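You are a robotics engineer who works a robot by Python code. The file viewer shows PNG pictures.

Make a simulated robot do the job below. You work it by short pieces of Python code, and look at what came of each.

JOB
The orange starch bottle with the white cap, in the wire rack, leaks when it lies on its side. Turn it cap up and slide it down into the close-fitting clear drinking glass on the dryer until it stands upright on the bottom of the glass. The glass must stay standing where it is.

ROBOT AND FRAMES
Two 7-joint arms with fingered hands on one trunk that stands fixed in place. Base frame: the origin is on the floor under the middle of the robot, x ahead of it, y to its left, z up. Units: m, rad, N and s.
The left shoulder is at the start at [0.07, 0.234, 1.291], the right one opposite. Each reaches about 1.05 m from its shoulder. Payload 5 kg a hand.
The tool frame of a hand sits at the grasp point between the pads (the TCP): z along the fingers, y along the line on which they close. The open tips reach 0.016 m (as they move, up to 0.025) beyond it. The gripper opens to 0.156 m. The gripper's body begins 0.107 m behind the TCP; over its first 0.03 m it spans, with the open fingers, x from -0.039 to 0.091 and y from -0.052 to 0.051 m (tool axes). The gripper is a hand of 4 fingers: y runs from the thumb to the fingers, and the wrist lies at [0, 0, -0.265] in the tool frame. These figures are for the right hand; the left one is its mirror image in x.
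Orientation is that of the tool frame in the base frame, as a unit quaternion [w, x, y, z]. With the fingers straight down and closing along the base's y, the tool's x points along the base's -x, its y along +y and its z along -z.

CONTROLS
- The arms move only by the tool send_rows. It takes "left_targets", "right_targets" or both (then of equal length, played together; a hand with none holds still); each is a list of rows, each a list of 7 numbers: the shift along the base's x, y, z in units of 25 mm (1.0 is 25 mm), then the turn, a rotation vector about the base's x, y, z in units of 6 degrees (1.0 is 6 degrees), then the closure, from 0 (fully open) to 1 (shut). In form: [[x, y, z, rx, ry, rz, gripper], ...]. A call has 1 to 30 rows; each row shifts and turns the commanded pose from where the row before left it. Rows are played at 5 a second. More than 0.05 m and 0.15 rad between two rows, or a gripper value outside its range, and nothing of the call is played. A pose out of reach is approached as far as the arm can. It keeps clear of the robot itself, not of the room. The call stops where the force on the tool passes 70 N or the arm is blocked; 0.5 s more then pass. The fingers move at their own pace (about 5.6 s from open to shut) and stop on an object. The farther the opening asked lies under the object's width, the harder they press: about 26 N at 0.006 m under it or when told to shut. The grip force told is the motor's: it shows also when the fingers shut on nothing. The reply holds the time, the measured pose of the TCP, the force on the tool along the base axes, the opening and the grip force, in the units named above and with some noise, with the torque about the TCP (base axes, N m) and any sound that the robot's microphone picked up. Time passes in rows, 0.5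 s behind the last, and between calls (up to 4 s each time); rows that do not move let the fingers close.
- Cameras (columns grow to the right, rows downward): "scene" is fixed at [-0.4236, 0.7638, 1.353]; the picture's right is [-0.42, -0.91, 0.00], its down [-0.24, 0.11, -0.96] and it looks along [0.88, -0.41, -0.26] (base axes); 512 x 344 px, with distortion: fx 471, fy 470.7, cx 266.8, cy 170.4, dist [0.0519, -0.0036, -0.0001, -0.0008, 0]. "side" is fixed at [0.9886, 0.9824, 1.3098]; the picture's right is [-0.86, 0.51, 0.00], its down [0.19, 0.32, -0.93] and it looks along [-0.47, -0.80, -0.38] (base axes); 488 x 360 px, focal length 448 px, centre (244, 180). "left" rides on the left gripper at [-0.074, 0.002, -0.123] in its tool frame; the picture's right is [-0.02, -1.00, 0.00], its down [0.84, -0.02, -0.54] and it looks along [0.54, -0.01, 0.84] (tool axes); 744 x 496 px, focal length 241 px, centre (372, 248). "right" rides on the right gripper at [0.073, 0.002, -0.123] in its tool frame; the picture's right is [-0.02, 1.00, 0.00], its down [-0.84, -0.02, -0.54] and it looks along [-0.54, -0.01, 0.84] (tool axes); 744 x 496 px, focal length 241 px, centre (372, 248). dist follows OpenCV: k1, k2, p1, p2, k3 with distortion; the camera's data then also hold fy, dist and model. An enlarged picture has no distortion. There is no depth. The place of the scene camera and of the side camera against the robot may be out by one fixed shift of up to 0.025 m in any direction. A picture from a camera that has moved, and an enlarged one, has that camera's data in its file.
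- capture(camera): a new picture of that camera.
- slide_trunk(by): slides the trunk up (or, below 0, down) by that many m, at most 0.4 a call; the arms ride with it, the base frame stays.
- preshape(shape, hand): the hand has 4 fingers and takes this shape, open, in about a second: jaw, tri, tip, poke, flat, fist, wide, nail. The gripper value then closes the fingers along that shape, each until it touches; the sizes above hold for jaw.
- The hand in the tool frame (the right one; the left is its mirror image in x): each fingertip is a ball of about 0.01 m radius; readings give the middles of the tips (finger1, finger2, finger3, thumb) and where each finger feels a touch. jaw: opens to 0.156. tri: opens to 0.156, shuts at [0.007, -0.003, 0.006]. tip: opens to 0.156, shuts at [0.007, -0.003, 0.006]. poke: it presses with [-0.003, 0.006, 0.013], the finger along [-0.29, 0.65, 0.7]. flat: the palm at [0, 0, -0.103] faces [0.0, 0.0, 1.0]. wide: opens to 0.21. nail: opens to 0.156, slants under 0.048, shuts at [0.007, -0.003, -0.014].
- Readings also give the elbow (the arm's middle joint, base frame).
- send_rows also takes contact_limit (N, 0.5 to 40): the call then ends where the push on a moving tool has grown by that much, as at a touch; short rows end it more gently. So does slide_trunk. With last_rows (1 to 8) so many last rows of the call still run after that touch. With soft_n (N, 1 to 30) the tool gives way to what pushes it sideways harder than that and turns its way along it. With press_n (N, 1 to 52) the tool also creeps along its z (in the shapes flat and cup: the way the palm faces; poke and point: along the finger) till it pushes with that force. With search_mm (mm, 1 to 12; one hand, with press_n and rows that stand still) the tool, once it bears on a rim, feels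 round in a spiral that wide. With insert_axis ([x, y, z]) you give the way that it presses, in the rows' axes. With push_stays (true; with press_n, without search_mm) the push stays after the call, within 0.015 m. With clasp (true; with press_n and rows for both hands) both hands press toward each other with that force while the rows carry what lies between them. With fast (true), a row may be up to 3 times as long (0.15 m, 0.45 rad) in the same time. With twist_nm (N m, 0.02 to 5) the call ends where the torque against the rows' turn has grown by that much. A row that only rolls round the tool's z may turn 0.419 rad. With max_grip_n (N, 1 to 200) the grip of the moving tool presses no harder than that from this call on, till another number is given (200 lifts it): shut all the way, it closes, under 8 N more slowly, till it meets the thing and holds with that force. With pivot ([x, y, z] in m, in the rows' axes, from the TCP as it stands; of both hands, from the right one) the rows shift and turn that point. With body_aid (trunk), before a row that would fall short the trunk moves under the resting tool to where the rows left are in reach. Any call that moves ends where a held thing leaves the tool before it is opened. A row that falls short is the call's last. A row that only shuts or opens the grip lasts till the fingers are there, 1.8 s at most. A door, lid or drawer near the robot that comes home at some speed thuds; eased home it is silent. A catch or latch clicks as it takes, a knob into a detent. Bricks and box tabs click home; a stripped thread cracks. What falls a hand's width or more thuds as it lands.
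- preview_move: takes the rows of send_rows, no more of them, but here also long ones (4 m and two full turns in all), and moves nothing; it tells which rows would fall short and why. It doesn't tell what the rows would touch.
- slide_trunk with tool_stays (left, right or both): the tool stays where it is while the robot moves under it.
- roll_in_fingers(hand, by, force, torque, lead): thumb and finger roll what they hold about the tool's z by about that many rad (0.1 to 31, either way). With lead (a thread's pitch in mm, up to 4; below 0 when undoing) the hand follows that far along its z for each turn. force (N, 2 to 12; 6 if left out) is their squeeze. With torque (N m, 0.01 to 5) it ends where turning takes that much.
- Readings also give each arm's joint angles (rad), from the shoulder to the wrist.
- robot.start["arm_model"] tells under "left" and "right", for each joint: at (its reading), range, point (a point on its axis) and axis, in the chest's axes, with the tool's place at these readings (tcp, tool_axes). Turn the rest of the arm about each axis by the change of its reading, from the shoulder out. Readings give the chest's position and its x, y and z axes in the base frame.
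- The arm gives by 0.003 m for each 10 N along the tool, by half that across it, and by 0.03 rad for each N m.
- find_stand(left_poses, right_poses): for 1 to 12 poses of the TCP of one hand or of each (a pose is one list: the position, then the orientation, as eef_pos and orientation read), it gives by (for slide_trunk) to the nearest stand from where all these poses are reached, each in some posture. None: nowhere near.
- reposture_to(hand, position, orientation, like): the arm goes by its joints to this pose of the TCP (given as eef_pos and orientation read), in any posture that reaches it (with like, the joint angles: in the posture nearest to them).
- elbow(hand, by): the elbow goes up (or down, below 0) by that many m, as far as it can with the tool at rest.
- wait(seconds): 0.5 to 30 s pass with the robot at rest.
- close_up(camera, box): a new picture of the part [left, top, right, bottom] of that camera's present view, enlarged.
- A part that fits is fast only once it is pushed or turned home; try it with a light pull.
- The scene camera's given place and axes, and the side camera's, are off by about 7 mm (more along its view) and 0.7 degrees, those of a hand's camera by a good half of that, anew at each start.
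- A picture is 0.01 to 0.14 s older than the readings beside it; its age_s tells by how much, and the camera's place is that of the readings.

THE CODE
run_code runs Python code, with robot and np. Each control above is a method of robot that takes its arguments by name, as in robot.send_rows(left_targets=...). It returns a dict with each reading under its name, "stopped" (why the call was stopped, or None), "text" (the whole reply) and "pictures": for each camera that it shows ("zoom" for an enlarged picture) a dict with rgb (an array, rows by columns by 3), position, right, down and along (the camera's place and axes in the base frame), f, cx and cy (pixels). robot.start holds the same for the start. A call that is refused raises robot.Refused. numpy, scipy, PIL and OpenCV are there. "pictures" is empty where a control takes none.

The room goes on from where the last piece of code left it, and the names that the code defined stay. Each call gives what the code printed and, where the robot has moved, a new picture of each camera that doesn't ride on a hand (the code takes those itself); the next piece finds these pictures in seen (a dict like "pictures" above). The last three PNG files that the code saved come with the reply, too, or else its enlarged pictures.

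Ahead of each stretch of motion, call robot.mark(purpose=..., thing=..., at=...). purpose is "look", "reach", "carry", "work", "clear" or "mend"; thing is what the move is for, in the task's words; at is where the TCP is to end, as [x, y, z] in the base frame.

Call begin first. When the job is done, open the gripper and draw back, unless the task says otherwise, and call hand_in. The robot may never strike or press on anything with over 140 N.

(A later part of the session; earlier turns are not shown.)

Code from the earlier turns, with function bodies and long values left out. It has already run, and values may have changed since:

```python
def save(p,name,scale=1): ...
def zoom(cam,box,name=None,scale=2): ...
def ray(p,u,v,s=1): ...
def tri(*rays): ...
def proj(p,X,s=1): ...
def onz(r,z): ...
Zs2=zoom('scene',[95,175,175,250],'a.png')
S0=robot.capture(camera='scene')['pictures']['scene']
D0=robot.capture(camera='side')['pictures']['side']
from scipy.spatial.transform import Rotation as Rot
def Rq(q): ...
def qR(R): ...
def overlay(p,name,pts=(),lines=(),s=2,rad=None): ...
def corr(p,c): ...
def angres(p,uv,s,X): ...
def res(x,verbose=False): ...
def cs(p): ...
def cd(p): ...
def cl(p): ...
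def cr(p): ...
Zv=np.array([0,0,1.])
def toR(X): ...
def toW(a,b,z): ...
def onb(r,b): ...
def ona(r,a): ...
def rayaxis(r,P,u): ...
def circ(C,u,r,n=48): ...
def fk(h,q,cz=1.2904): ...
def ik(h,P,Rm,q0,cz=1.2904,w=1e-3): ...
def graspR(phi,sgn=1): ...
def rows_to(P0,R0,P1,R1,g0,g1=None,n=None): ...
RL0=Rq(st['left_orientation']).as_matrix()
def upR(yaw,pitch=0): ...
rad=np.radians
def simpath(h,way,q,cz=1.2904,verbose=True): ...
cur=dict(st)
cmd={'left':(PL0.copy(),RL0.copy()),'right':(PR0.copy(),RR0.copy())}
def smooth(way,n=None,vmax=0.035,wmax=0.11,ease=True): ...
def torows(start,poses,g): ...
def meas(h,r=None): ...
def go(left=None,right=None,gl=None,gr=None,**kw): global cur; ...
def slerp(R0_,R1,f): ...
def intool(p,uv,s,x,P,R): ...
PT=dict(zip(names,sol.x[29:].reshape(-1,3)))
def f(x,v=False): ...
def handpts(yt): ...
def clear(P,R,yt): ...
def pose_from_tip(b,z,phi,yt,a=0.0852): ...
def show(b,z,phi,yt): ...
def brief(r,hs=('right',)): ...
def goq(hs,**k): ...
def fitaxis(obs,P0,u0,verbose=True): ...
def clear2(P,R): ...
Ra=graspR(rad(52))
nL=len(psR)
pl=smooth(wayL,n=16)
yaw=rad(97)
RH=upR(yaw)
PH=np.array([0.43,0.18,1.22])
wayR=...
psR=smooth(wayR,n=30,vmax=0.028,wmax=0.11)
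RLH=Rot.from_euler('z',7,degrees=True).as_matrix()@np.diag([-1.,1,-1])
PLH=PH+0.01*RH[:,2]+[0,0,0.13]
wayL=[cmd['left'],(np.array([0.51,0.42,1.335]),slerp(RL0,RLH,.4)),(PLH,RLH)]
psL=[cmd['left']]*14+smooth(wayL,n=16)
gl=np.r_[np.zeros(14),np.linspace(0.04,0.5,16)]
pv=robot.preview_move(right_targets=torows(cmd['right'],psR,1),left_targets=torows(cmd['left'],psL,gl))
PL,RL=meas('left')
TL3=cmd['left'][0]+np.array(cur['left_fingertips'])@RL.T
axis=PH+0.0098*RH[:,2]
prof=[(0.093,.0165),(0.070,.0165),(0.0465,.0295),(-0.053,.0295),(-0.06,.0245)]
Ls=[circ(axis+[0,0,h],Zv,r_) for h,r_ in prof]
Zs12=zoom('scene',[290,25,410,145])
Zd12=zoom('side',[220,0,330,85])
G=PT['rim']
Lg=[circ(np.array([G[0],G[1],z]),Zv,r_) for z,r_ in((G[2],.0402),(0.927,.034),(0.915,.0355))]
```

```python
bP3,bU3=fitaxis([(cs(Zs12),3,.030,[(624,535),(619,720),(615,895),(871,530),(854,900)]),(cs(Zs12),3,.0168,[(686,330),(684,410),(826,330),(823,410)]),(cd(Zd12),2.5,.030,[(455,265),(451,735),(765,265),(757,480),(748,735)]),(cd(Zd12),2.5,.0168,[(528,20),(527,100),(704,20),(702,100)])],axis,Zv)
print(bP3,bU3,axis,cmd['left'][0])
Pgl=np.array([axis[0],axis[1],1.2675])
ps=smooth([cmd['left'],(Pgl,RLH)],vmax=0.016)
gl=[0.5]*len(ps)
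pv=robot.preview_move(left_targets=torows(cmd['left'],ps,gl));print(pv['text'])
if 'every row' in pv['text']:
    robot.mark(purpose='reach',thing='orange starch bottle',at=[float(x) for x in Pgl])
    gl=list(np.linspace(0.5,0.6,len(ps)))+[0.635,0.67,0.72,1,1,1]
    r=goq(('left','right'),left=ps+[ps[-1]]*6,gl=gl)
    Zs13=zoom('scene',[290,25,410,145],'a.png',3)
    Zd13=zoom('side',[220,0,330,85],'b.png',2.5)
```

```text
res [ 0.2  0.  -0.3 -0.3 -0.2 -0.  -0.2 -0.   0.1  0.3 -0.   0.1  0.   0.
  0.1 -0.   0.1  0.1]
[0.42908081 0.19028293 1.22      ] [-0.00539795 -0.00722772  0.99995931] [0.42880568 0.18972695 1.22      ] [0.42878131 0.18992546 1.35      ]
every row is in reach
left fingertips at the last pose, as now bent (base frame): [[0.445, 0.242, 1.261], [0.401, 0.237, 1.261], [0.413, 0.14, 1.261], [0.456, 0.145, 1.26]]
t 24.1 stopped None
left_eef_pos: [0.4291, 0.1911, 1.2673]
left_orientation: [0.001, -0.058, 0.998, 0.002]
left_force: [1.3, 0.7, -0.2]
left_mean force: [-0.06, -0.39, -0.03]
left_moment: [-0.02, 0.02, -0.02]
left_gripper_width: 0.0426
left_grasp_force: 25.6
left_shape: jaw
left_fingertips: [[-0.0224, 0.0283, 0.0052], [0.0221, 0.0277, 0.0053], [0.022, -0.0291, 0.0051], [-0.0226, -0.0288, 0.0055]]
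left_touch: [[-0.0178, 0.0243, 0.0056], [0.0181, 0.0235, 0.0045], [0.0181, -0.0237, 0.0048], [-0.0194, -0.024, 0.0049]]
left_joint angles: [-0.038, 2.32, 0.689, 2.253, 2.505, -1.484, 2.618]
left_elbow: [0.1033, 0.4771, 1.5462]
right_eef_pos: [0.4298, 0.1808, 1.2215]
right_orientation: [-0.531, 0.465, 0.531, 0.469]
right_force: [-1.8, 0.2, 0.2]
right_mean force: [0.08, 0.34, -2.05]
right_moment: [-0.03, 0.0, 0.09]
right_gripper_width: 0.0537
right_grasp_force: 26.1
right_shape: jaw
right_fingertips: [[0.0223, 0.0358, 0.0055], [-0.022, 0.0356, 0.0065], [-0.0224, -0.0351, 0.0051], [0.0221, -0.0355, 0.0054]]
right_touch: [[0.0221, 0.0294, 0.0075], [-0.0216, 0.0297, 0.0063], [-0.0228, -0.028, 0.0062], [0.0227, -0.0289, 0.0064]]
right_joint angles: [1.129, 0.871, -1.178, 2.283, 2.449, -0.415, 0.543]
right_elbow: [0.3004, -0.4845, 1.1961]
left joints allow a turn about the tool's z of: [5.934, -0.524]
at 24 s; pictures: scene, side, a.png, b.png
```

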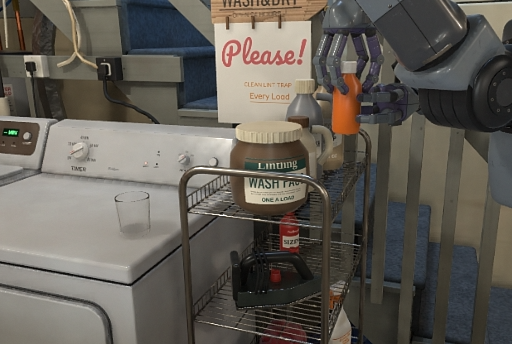

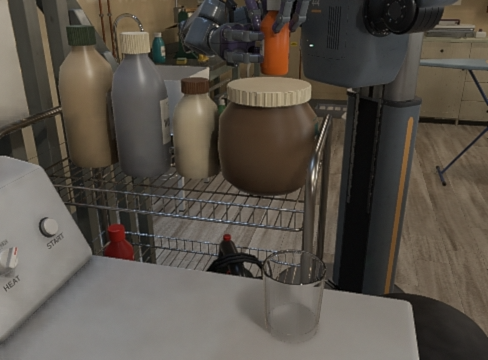

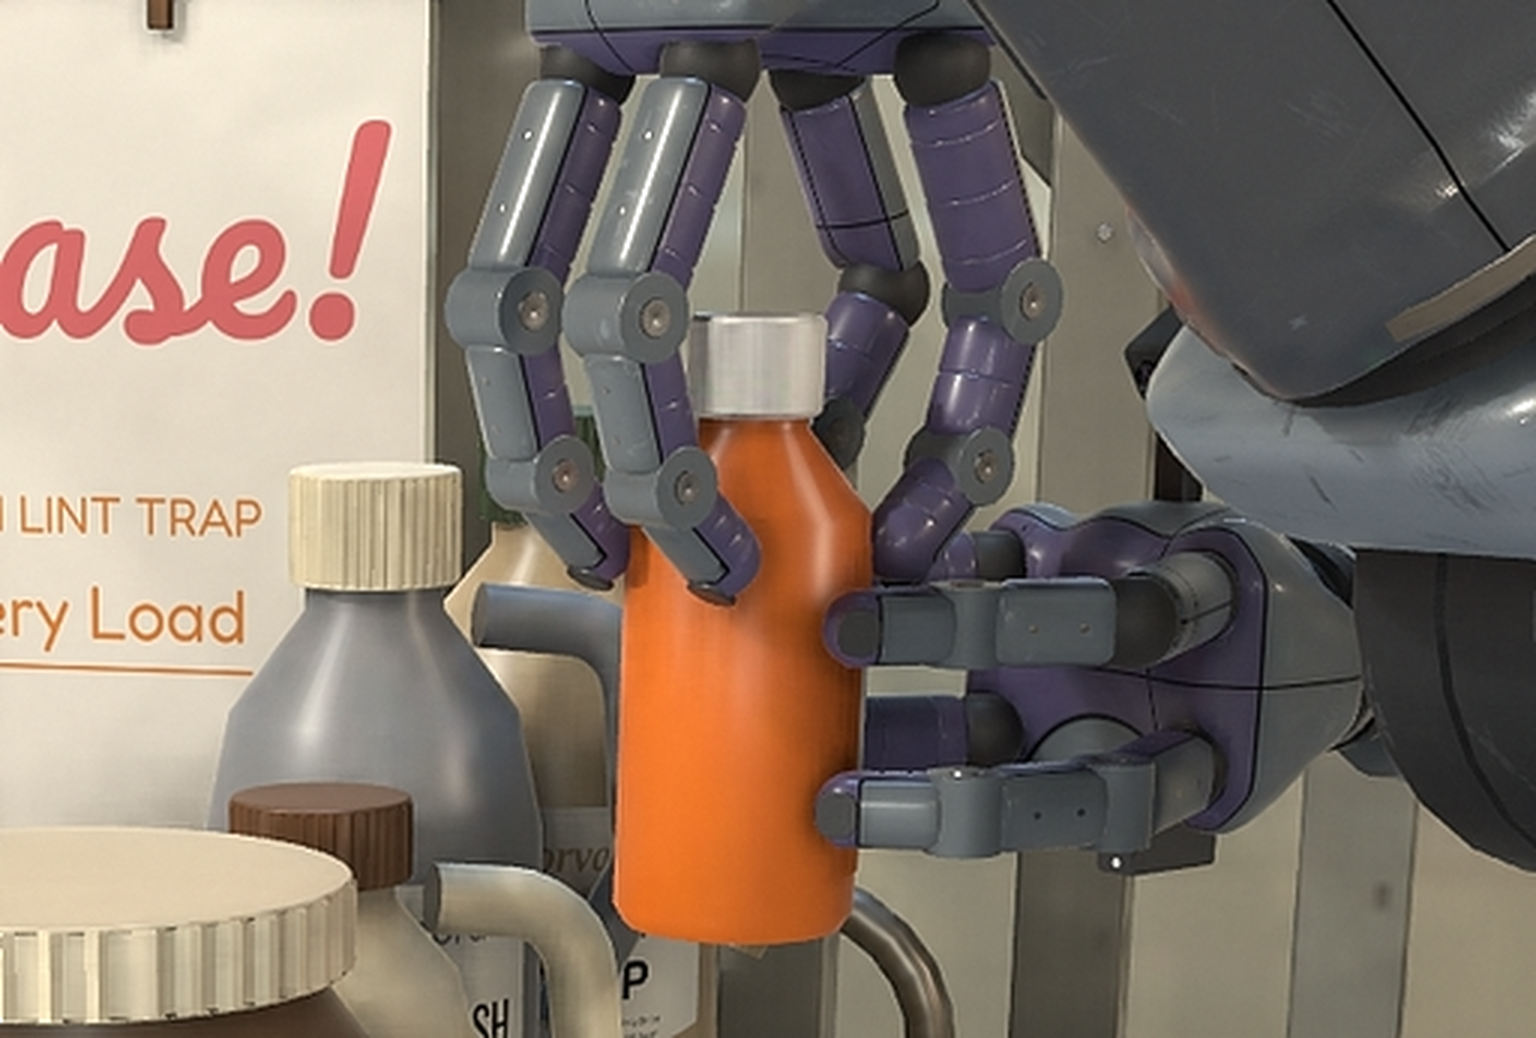

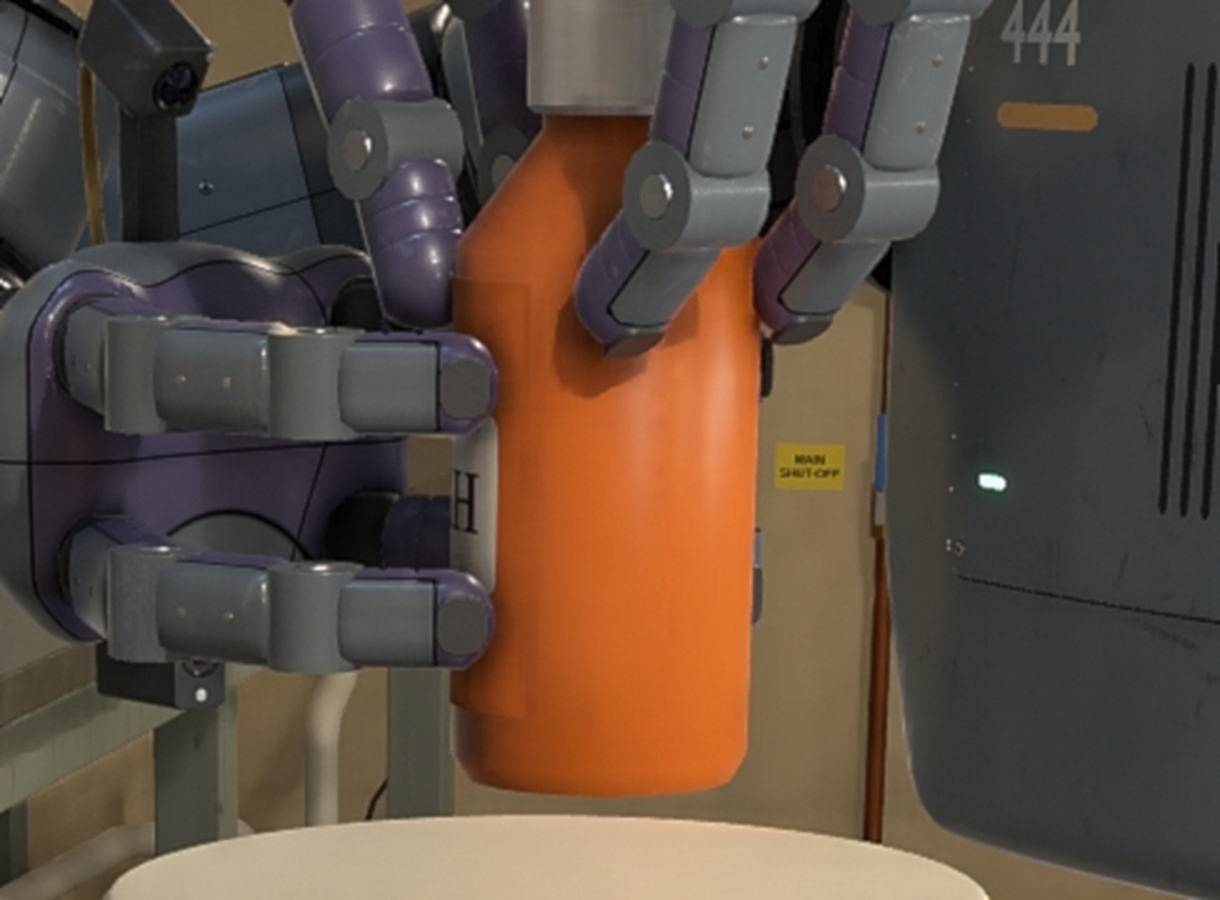

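```python
print('jar top',tri(ray(cs(S0),806,380,3),ray(cd(D0),808,254,3)))
Pback=PH-0.075*RH[:,2]+np.array([0.0,0,0])
psb=smooth([cmd['right'],(Pback,RH)],n=5)
RLG=np.diag([-1.,1,-1]);Phov=np.array([G[0],G[1],G[2]+0.102+0.018])
wayL=[cmd['left'],(np.array([0.452,0.235,1.308]),RLH),(np.array([0.59,0.47,1.308]),slerp(RLH,RLG,.6)),(np.array([0.675,0.60,1.23]),RLG),(Phov,RLG)]
psL=smooth(wayL,vmax=0.033);print(len(psL))
pv1=robot.preview_move(right_targets=torows(cmd['right'],psb,0.45));pv2=robot.preview_move(left_targets=torows(cmd['left'],psL,1));print(pv1['text'],pv2['text'])
if 'every row' in pv1['text'] and 'every row' in pv2['text']:
    robot.mark(purpose='clear',thing='orange starch bottle',at=[float(x) for x in Pback])
    r=goq(('left','right'),right=[cmd['right']]+psb,gr=0.47)
    Zs14=zoom('scene',[290,25,410,145],'a.png',2)
    Zd14=zoom('side',[220,0,330,85],'b.png',2)
```

```text
jar top (array([0.5337, 0.3282, 1.1746]), [0.0002, 0.0002])
22
every row is in reach
right fingertips at the last pose, as now bent (base frame): [[0.475, 0.116, 1.243], [0.475, 0.116, 1.199], [0.405, 0.106, 1.198], [0.405, 0.106, 1.242]] every row is in reach
left fingertips at the last pose, as now bent (base frame): [[0.709, 0.65, 1.122], [0.665, 0.649, 1.122], [0.665, 0.592, 1.122], [0.71, 0.592, 1.122]]
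t 26.6 stopped None
left_eef_pos: [0.4292, 0.1911, 1.2675]
left_orientation: [0.0, -0.059, 0.998, 0.002]
left_force: [-0.7, 0.2, -0.2]
left_moment: [-0.03, 0.01, 0.01]
left_gripper_width: 0.0423
left_grasp_force: 26.4
left_shape: jaw
left_fingertips: [[-0.0224, 0.0283, 0.0052], [0.0221, 0.0277, 0.0053], [0.022, -0.0291, 0.0051], [-0.0226, -0.0288, 0.0055]]
left_touch: [[-0.0181, 0.0237, 0.0053], [0.0181, 0.0226, 0.0044], [0.0186, -0.0238, 0.0051], [-0.0194, -0.0242, 0.0055]]
left_joint angles: [-0.04, 2.32, 0.688, 2.253, 2.505, -1.482, 2.618]
left_elbow: [0.1033, 0.4771, 1.5462]
right_eef_pos: [0.4402, 0.1056, 1.2209]
right_orientation: [0.53, -0.466, -0.53, -0.47]
right_force: [0.0, -0.5, 0.5]
right_moment: [0.03, -0.02, -0.01]
right_gripper_width: 0.0814
right_grasp_force: 0.1
right_shape: jaw
right_fingertips: [[0.0226, 0.051, 0.0056], [-0.0219, 0.0499, 0.0065], [-0.0221, -0.0501, 0.006], [0.0213, -0.0508, 0.0054]]
right_joint angles: [0.929, 1.031, -0.944, 2.302, 2.567, -0.597, 0.442]
right_elbow: [0.2453, -0.5239, 1.182]
right joints allow a turn about the tool's z of: [2.793, -3.84]
at 27 s; pictures: scene, side, a.png, b.png
```

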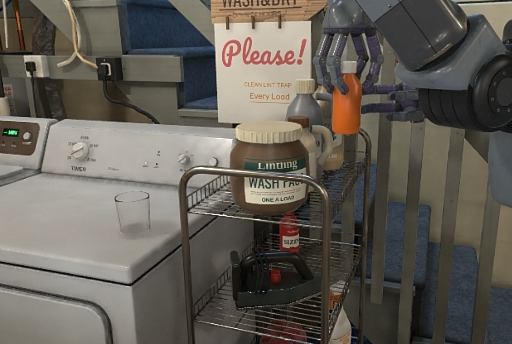

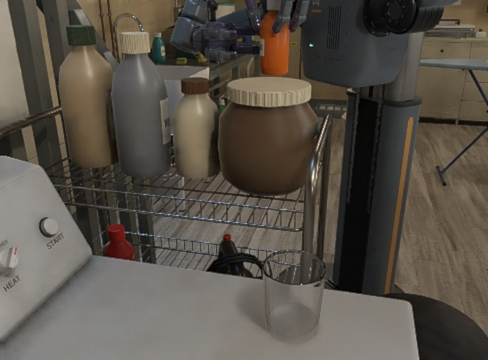

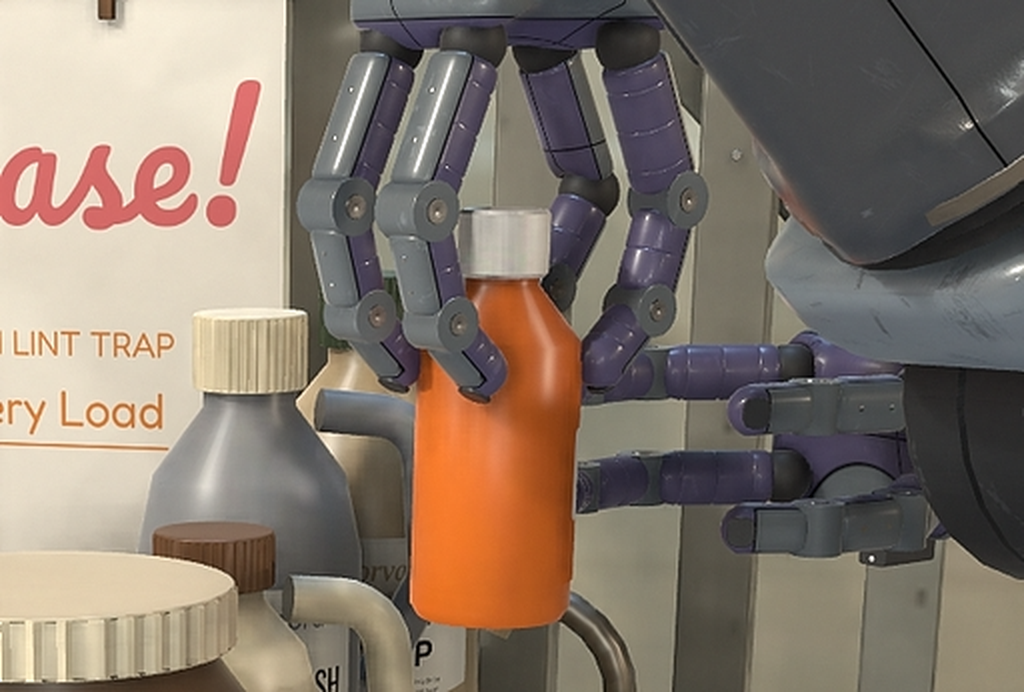

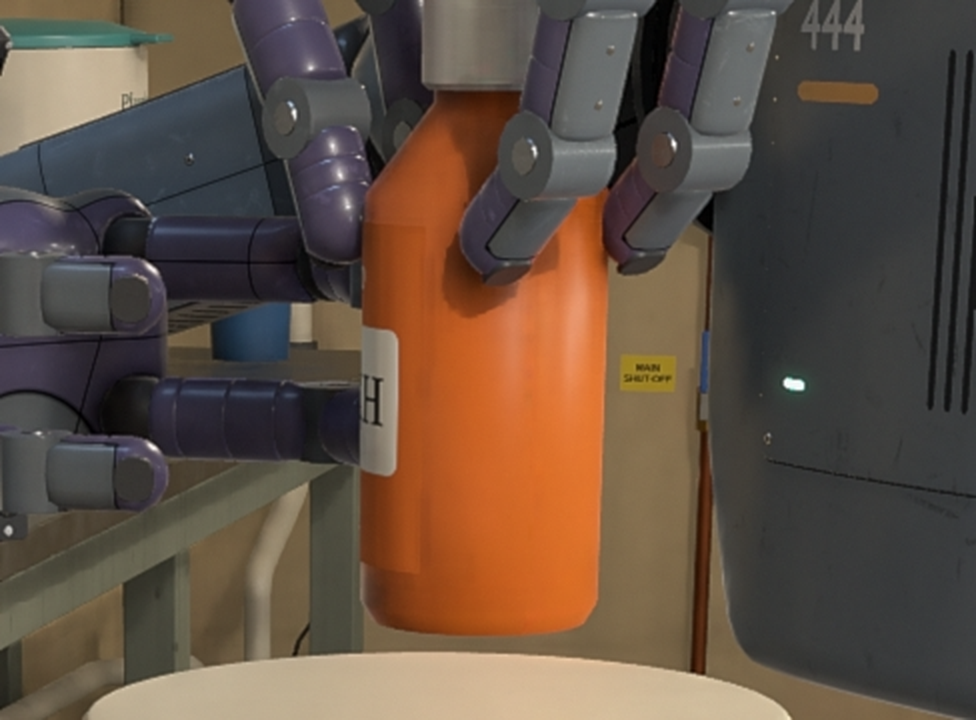

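```python
wayL=[cmd['left'],(np.array([0.450,0.230,1.312]),RLH),(np.array([0.59,0.47,1.312]),slerp(RLH,RLG,.6)),(np.array([0.675,0.60,1.23]),RLG),(Phov,RLG)]
psL=smooth(wayL,vmax=0.033)
robot.mark(purpose='carry',thing='orange starch bottle',at=[float(G[0]),float(G[1]),1.029])
r=goq(('left',),left=psL,gl=1)
Zs15=zoom('scene',[85,135,175,245],'a.png',3)
Zd15=zoom('side',[230,150,370,350],'b.png',3)
L6=robot.capture(camera='left')['pictures']['left'];save(L6,'c.png',2)
```

```text
t 31.5 stopped None
left_eef_pos: [0.6868, 0.6215, 1.1264]
left_orientation: [0.0, 0.0, 1.0, -0.001]
left_force: [-0.5, 0.0, -4.1]
left_moment: [0.0, -0.03, 0.01]
left_gripper_width: 0.0424
left_grasp_force: 26.1
left_shape: jaw
left_fingertips: [[-0.022, 0.0286, 0.0056], [0.0221, 0.0277, 0.0053], [0.022, -0.0291, 0.0051], [-0.0226, -0.0288, 0.0055]]
left_touch: [[-0.0187, 0.0234, 0.0049], [0.0179, 0.022, 0.0046], [0.0181, -0.0235, 0.0052], [-0.0182, -0.0247, 0.005]]
left_joint angles: [-0.888, 2.276, 0.586, 1.028, 2.155, -1.454, 1.482]
left_elbow: [0.2734, 0.4883, 1.4215]
left joints allow a turn about the tool's z of: [4.538, -1.571]
at 31 s; pictures: scene, side, a.png, b.png, c.png
```

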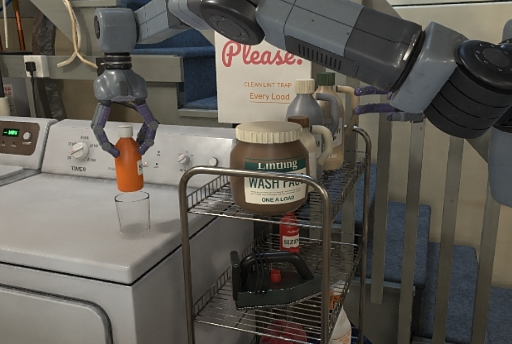

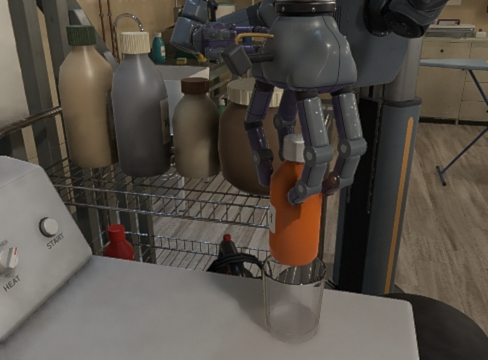

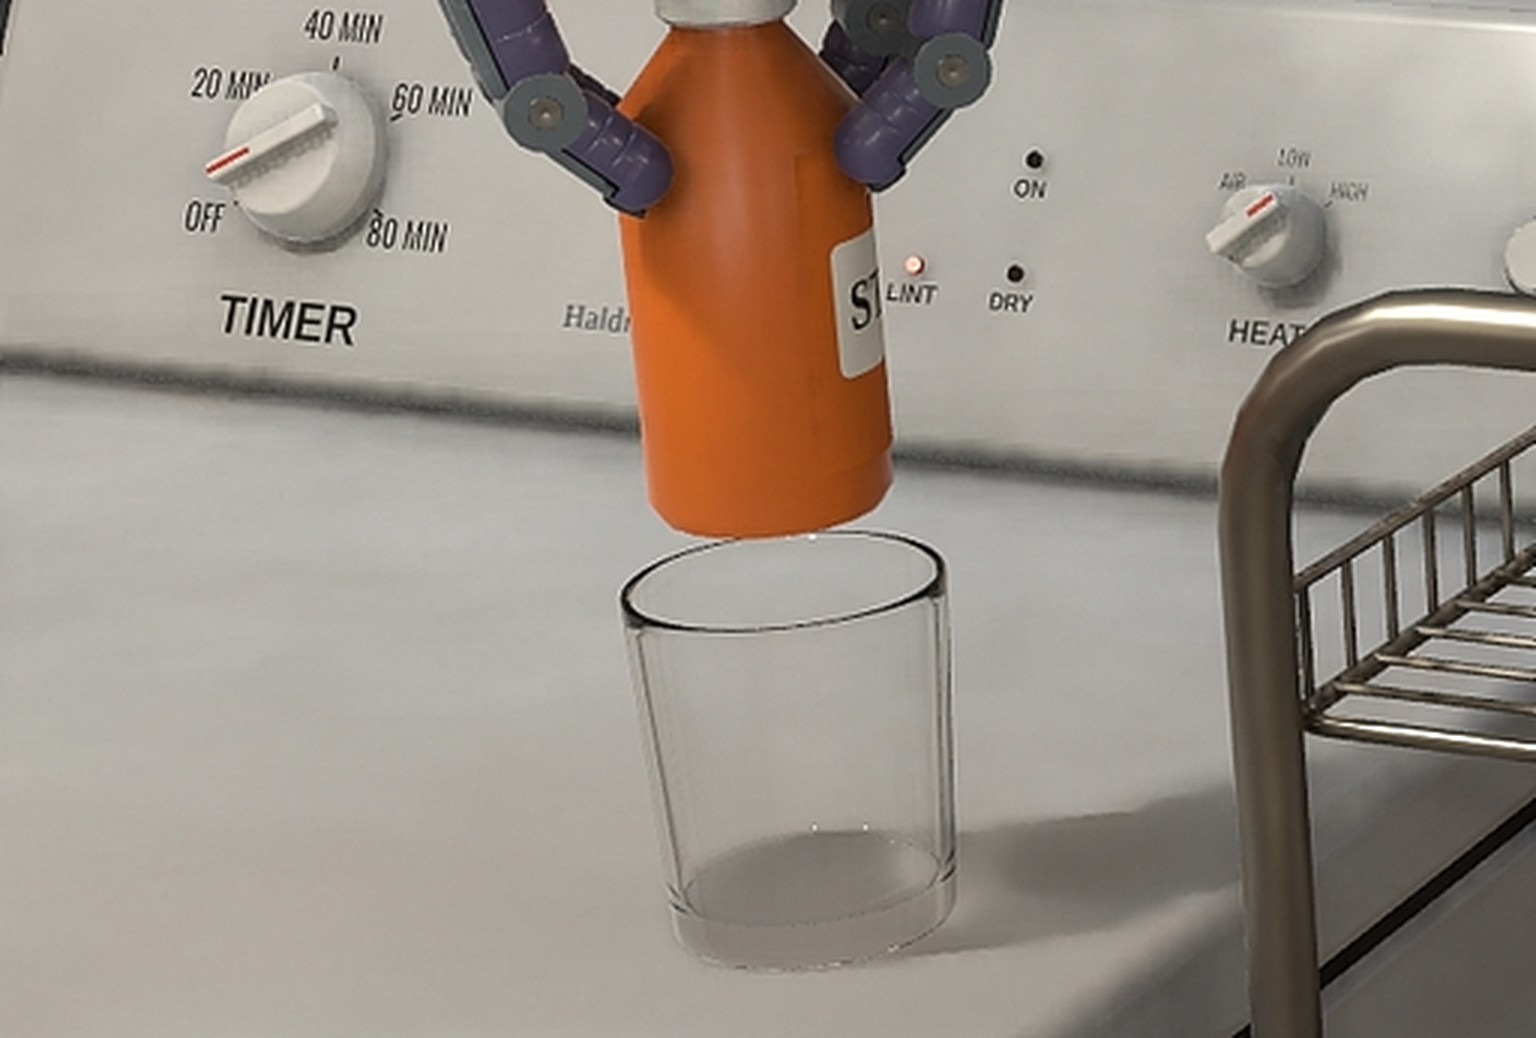

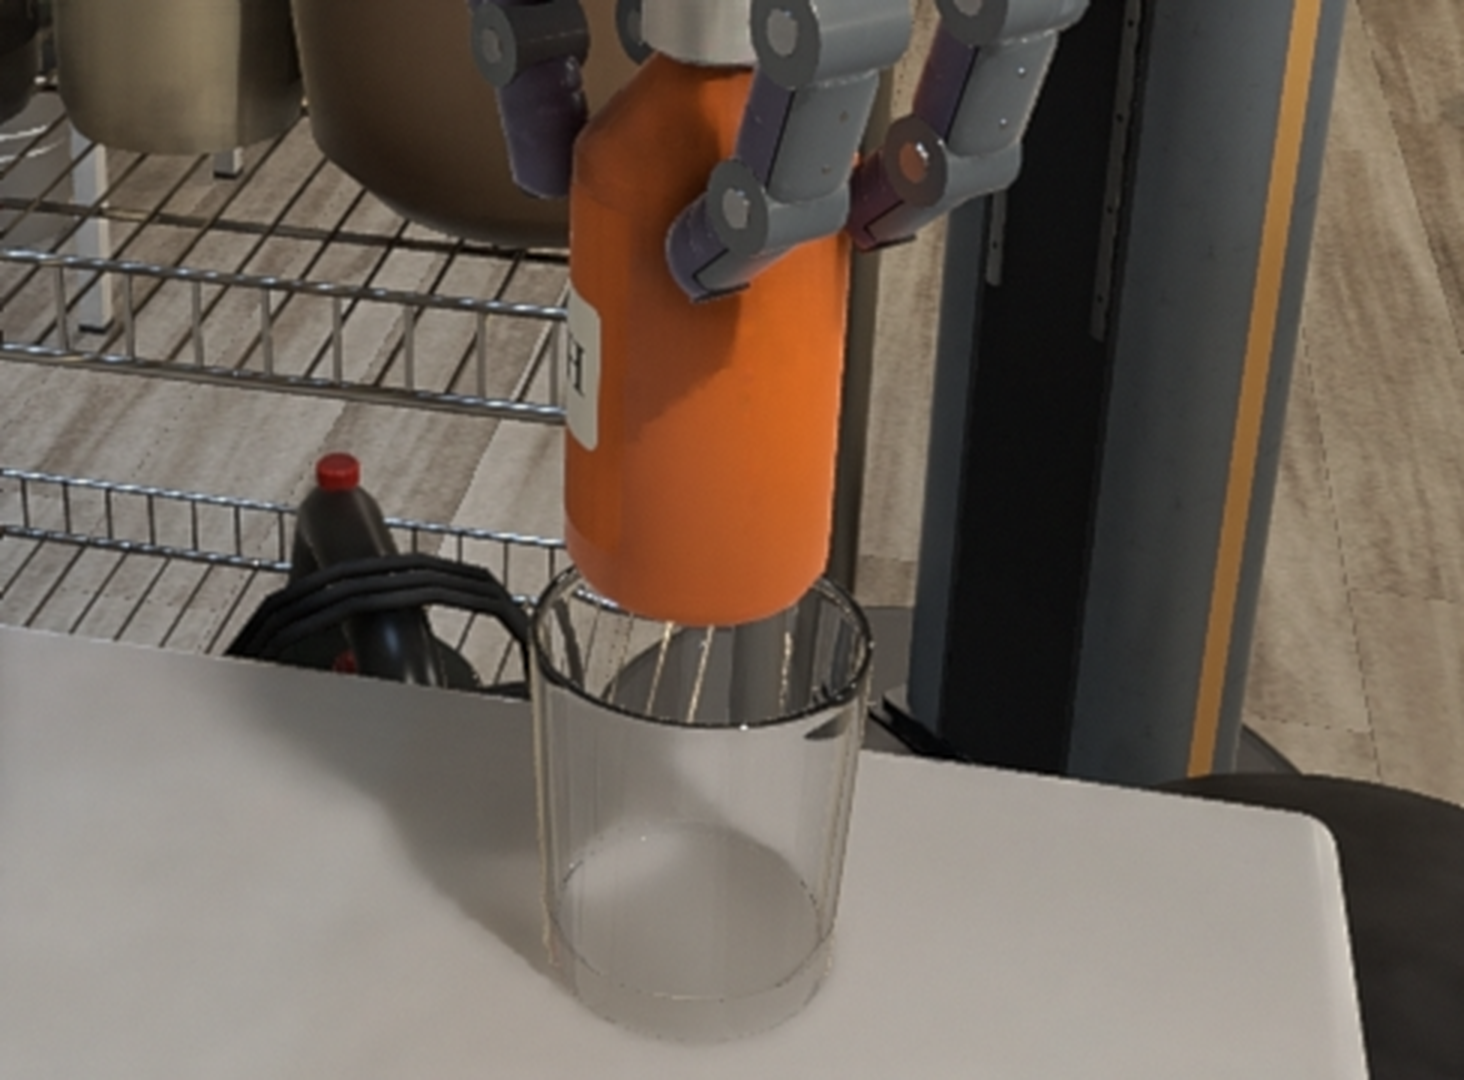

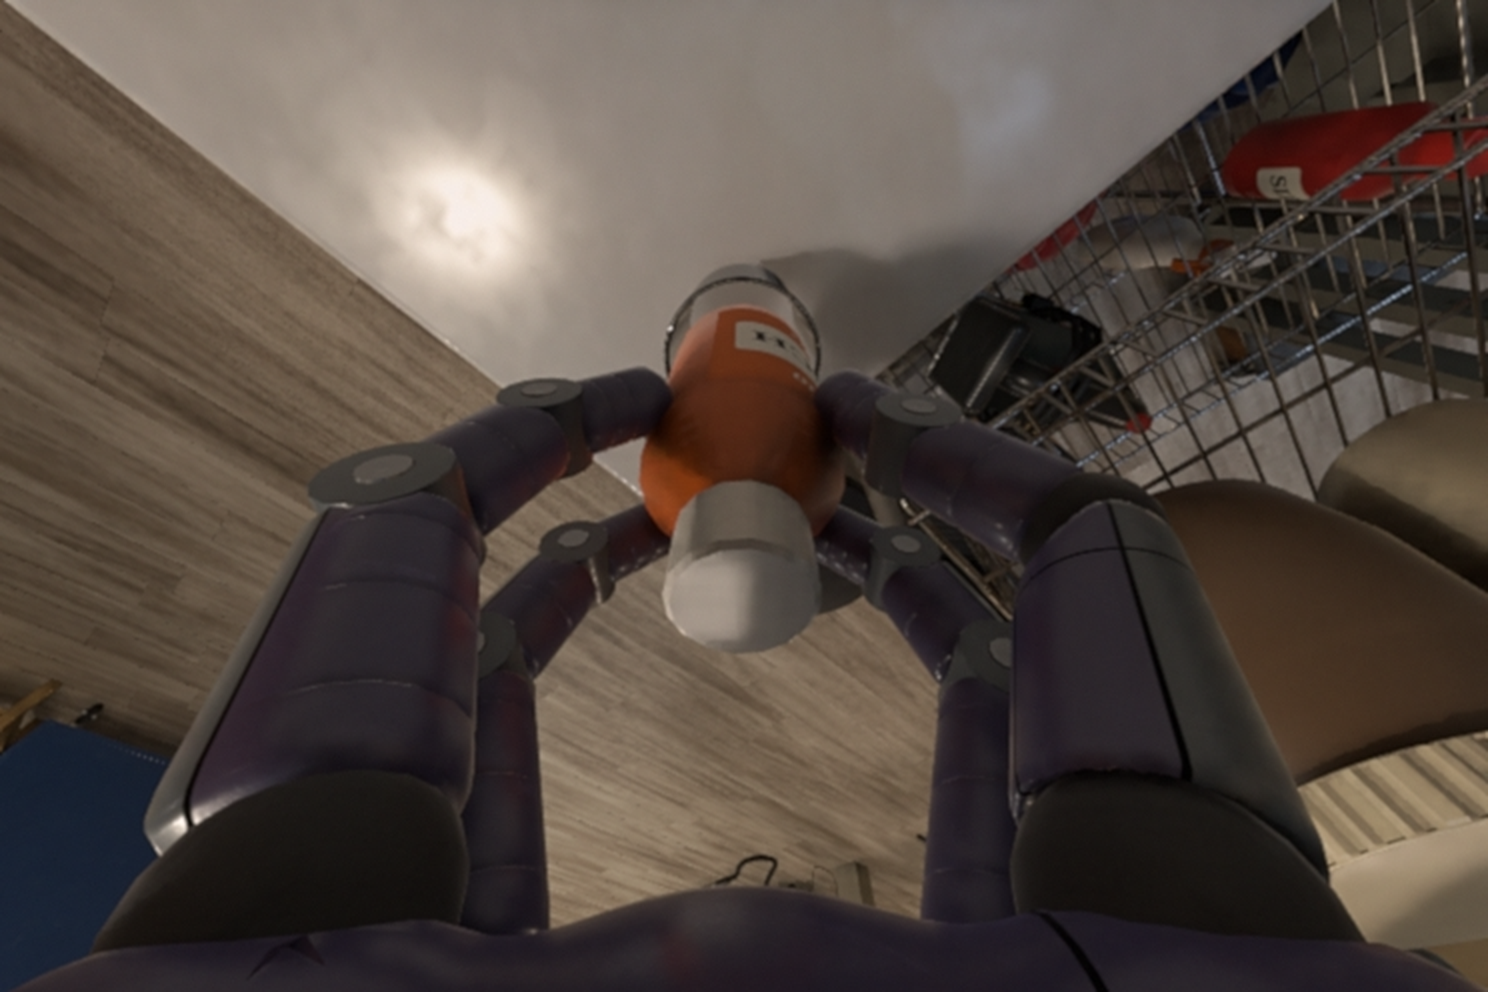

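```python
def edges(p,rows_,s):
    im=np.asarray(p['rgb']).astype(float);out=[]
    for v in rows_:
        j=int(v/s);row=im[j];k=(row[:,0]-row[:,2])/(row.sum(1)+1);m=np.where(k>0.27)[0]
        runs=np.split(m,np.where(np.diff(m)>1)[0]+1);ru=max(runs,key=len)
        out+=[(ru[0]*s,(j+.5)*s),((ru[-1]+1)*s,(j+.5)*s)]
    return out
e1=edges(Zs15,[222,400,440,470],3);e2=edges(Zd15,[275,470,510,540],3);print(e1,e2)
bP4,bU4=fitaxis([(cs(Zs15),3,.030,e1),(cd(Zd15),3,.030,e2),(cs(Zs15),3,.0168,[(657,8),(795,3)])],np.array([G[0],G[1],1.025]),Zv)
print(bP4-G,bU4)
for p,s_,pairs in((cs(Zs15),3,[((621,605),(946,570)),((669,905),(957,875))]),(cd(Zd15),3,[((530,635),(874,645)),((550,930),(835,930))])):
    for a_,b_ in pairs:print('glass',np.round(rayaxis(ray(p,*a_,s_),G,Zv),4),np.round(rayaxis(ray(p,*b_,s_),G,Zv),4))
for p,e in((cs(Zs15),e1),(cd(Zd15),e2)):print([round(rayaxis(ray(p,*uv,3),G,Zv)[0],4) for uv in e])
Lb=[circ(np.array([bP4[0],bP4[1],z]),Zv,r_) for z,r_ in((1.025,.025),(1.031,.030))]
overlay(cs(Zs15),'a.png',[],Lb+Lg,s=3)
```

```text
[(np.int64(621), 223.5), (np.int64(873), 223.5), (np.int64(642), 400.5), (np.int64(888), 400.5), (np.int64(645), 439.5), (np.int64(891), 439.5), (np.int64(651), 469.5), (np.int64(885), 469.5)] [(np.int64(570), 274.5), (np.int64(669), 274.5), (np.int64(567), 469.5), (np.int64(840), 469.5), (np.int64(567), 511.5), (np.int64(828), 511.5), (np.int64(573), 541.5), (np.int64(834), 541.5)]
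res [ -0.5  -0.3  -0.9  -0.1  -0.6  -0.2  -1.3  -2.3   9.9 -11.5   1.5  -2.1
  -0.6  -2.3  -3.4   0.6  -0.8  -1. ]
[ 0.00533564 -0.00018435  0.01751273] [-0.19307028  0.02445103  0.98088022]
glass [-0.0398 -0.0015] [ 0.0399 -0.0013]
glass [-0.036  -0.0833] [ 0.036  -0.0849]
glass [-0.04   -0.0028] [0.0394 0.0011]
glass [-0.0339 -0.0888] [ 0.0355 -0.0812]
[np.float64(-0.0301), np.float64(0.0296), np.float64(-0.0296), np.float64(0.0294), np.float64(-0.0299), np.float64(0.0293), np.float64(-0.0292), np.float64(0.0271)]
[np.float64(-0.0326), np.float64(-0.0109), np.float64(-0.0323), np.float64(0.0289), np.float64(-0.0321), np.float64(0.0269), np.float64(-0.0305), np.float64(0.0287)]
at 31 s; pictures: a.png
```

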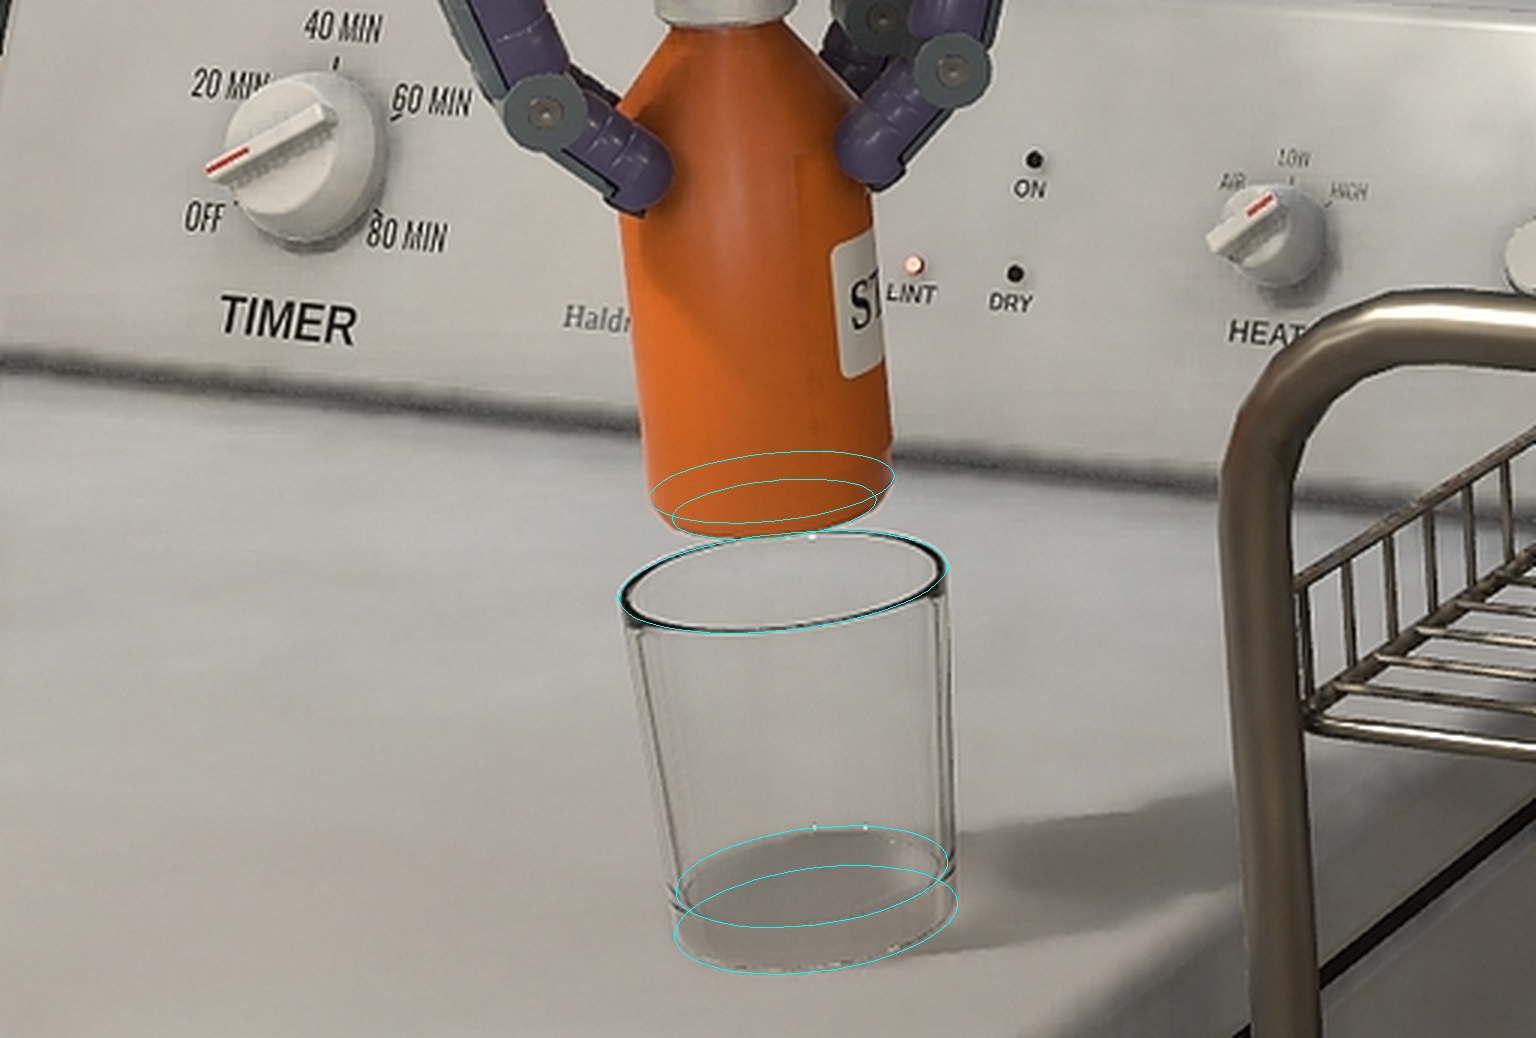

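```python
bP4,bU4=fitaxis([(cs(Zs15),3,.030,[(620,223),(875,223),(640,400),(889,400),(647,480),(893,470)]),(cd(Zd15),3,.030,[(573,165),(570,275),(565,500),(848,275),(839,420),(831,540)]),(cs(Zs15),3,.0168,[(657,8),(795,3)]),(cd(Zd15),3,.0168,[(644,20)])],np.array([G[0],G[1],1.025]),Zv)
off=bP4-G;off[2]=0;print(off,bU4)
assert np.linalg.norm(off)<0.004 and bU4[2]>0.999
Pc=cmd['left'][0]-off
zs=list(np.linspace(Pc[2],1.038,19)[1:])+[1.035,1.033,1.0315,1.030,1.029,1.028,1.027]
ps=[(np.array([Pc[0],Pc[1],z])+off*max(0,1-(i+1)/3),RLG) for i,z in enumerate(zs)]
r=goq(('left',),left=ps,gl=1,contact_limit=4)
Zs16=zoom('scene',[85,150,175,250],'a.png',3)
Zd16=zoom('side',[230,190,370,355],'b.png',3)
```

```text
res [ 0.1  0.5 -0.3  0.1  0.1 -0.4  0.3  0.3  0.  -0.3  0.1  0.3 -0.4 -0.7
 -0.5]
[3.20776521e-03 1.78064016e-05 0.00000000e+00] [-6.34498806e-03 -9.73140983e-04  9.99979397e-01]
t 37.0 stopped None
left_eef_pos: [0.6827, 0.6205, 1.0261]
left_orientation: [0.001, 0.0, 1.0, -0.001]
left_force: [0.8, -0.4, -0.3]
left_moment: [0.0, 0.05, 0.04]
left_gripper_width: 0.0424
left_grasp_force: 26.4
left_shape: jaw
left_fingertips: [[-0.022, 0.0286, 0.0056], [0.0221, 0.0277, 0.0053], [0.022, -0.0291, 0.0051], [-0.0215, -0.0294, 0.0051]]
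left_touch: [[-0.0174, 0.0237, 0.0043], [0.0188, 0.0221, 0.0054], [0.0185, -0.0234, 0.0047], [-0.0176, -0.0254, 0.0055]]
left_joint angles: [-0.997, 2.232, 0.567, 1.107, 2.135, -1.286, 1.508]
left_elbow: [0.2774, 0.4978, 1.3936]
left joints allow a turn about the tool's z of: [4.538, -1.571]
at 37 s; pictures: scene, side, a.png, b.png
```

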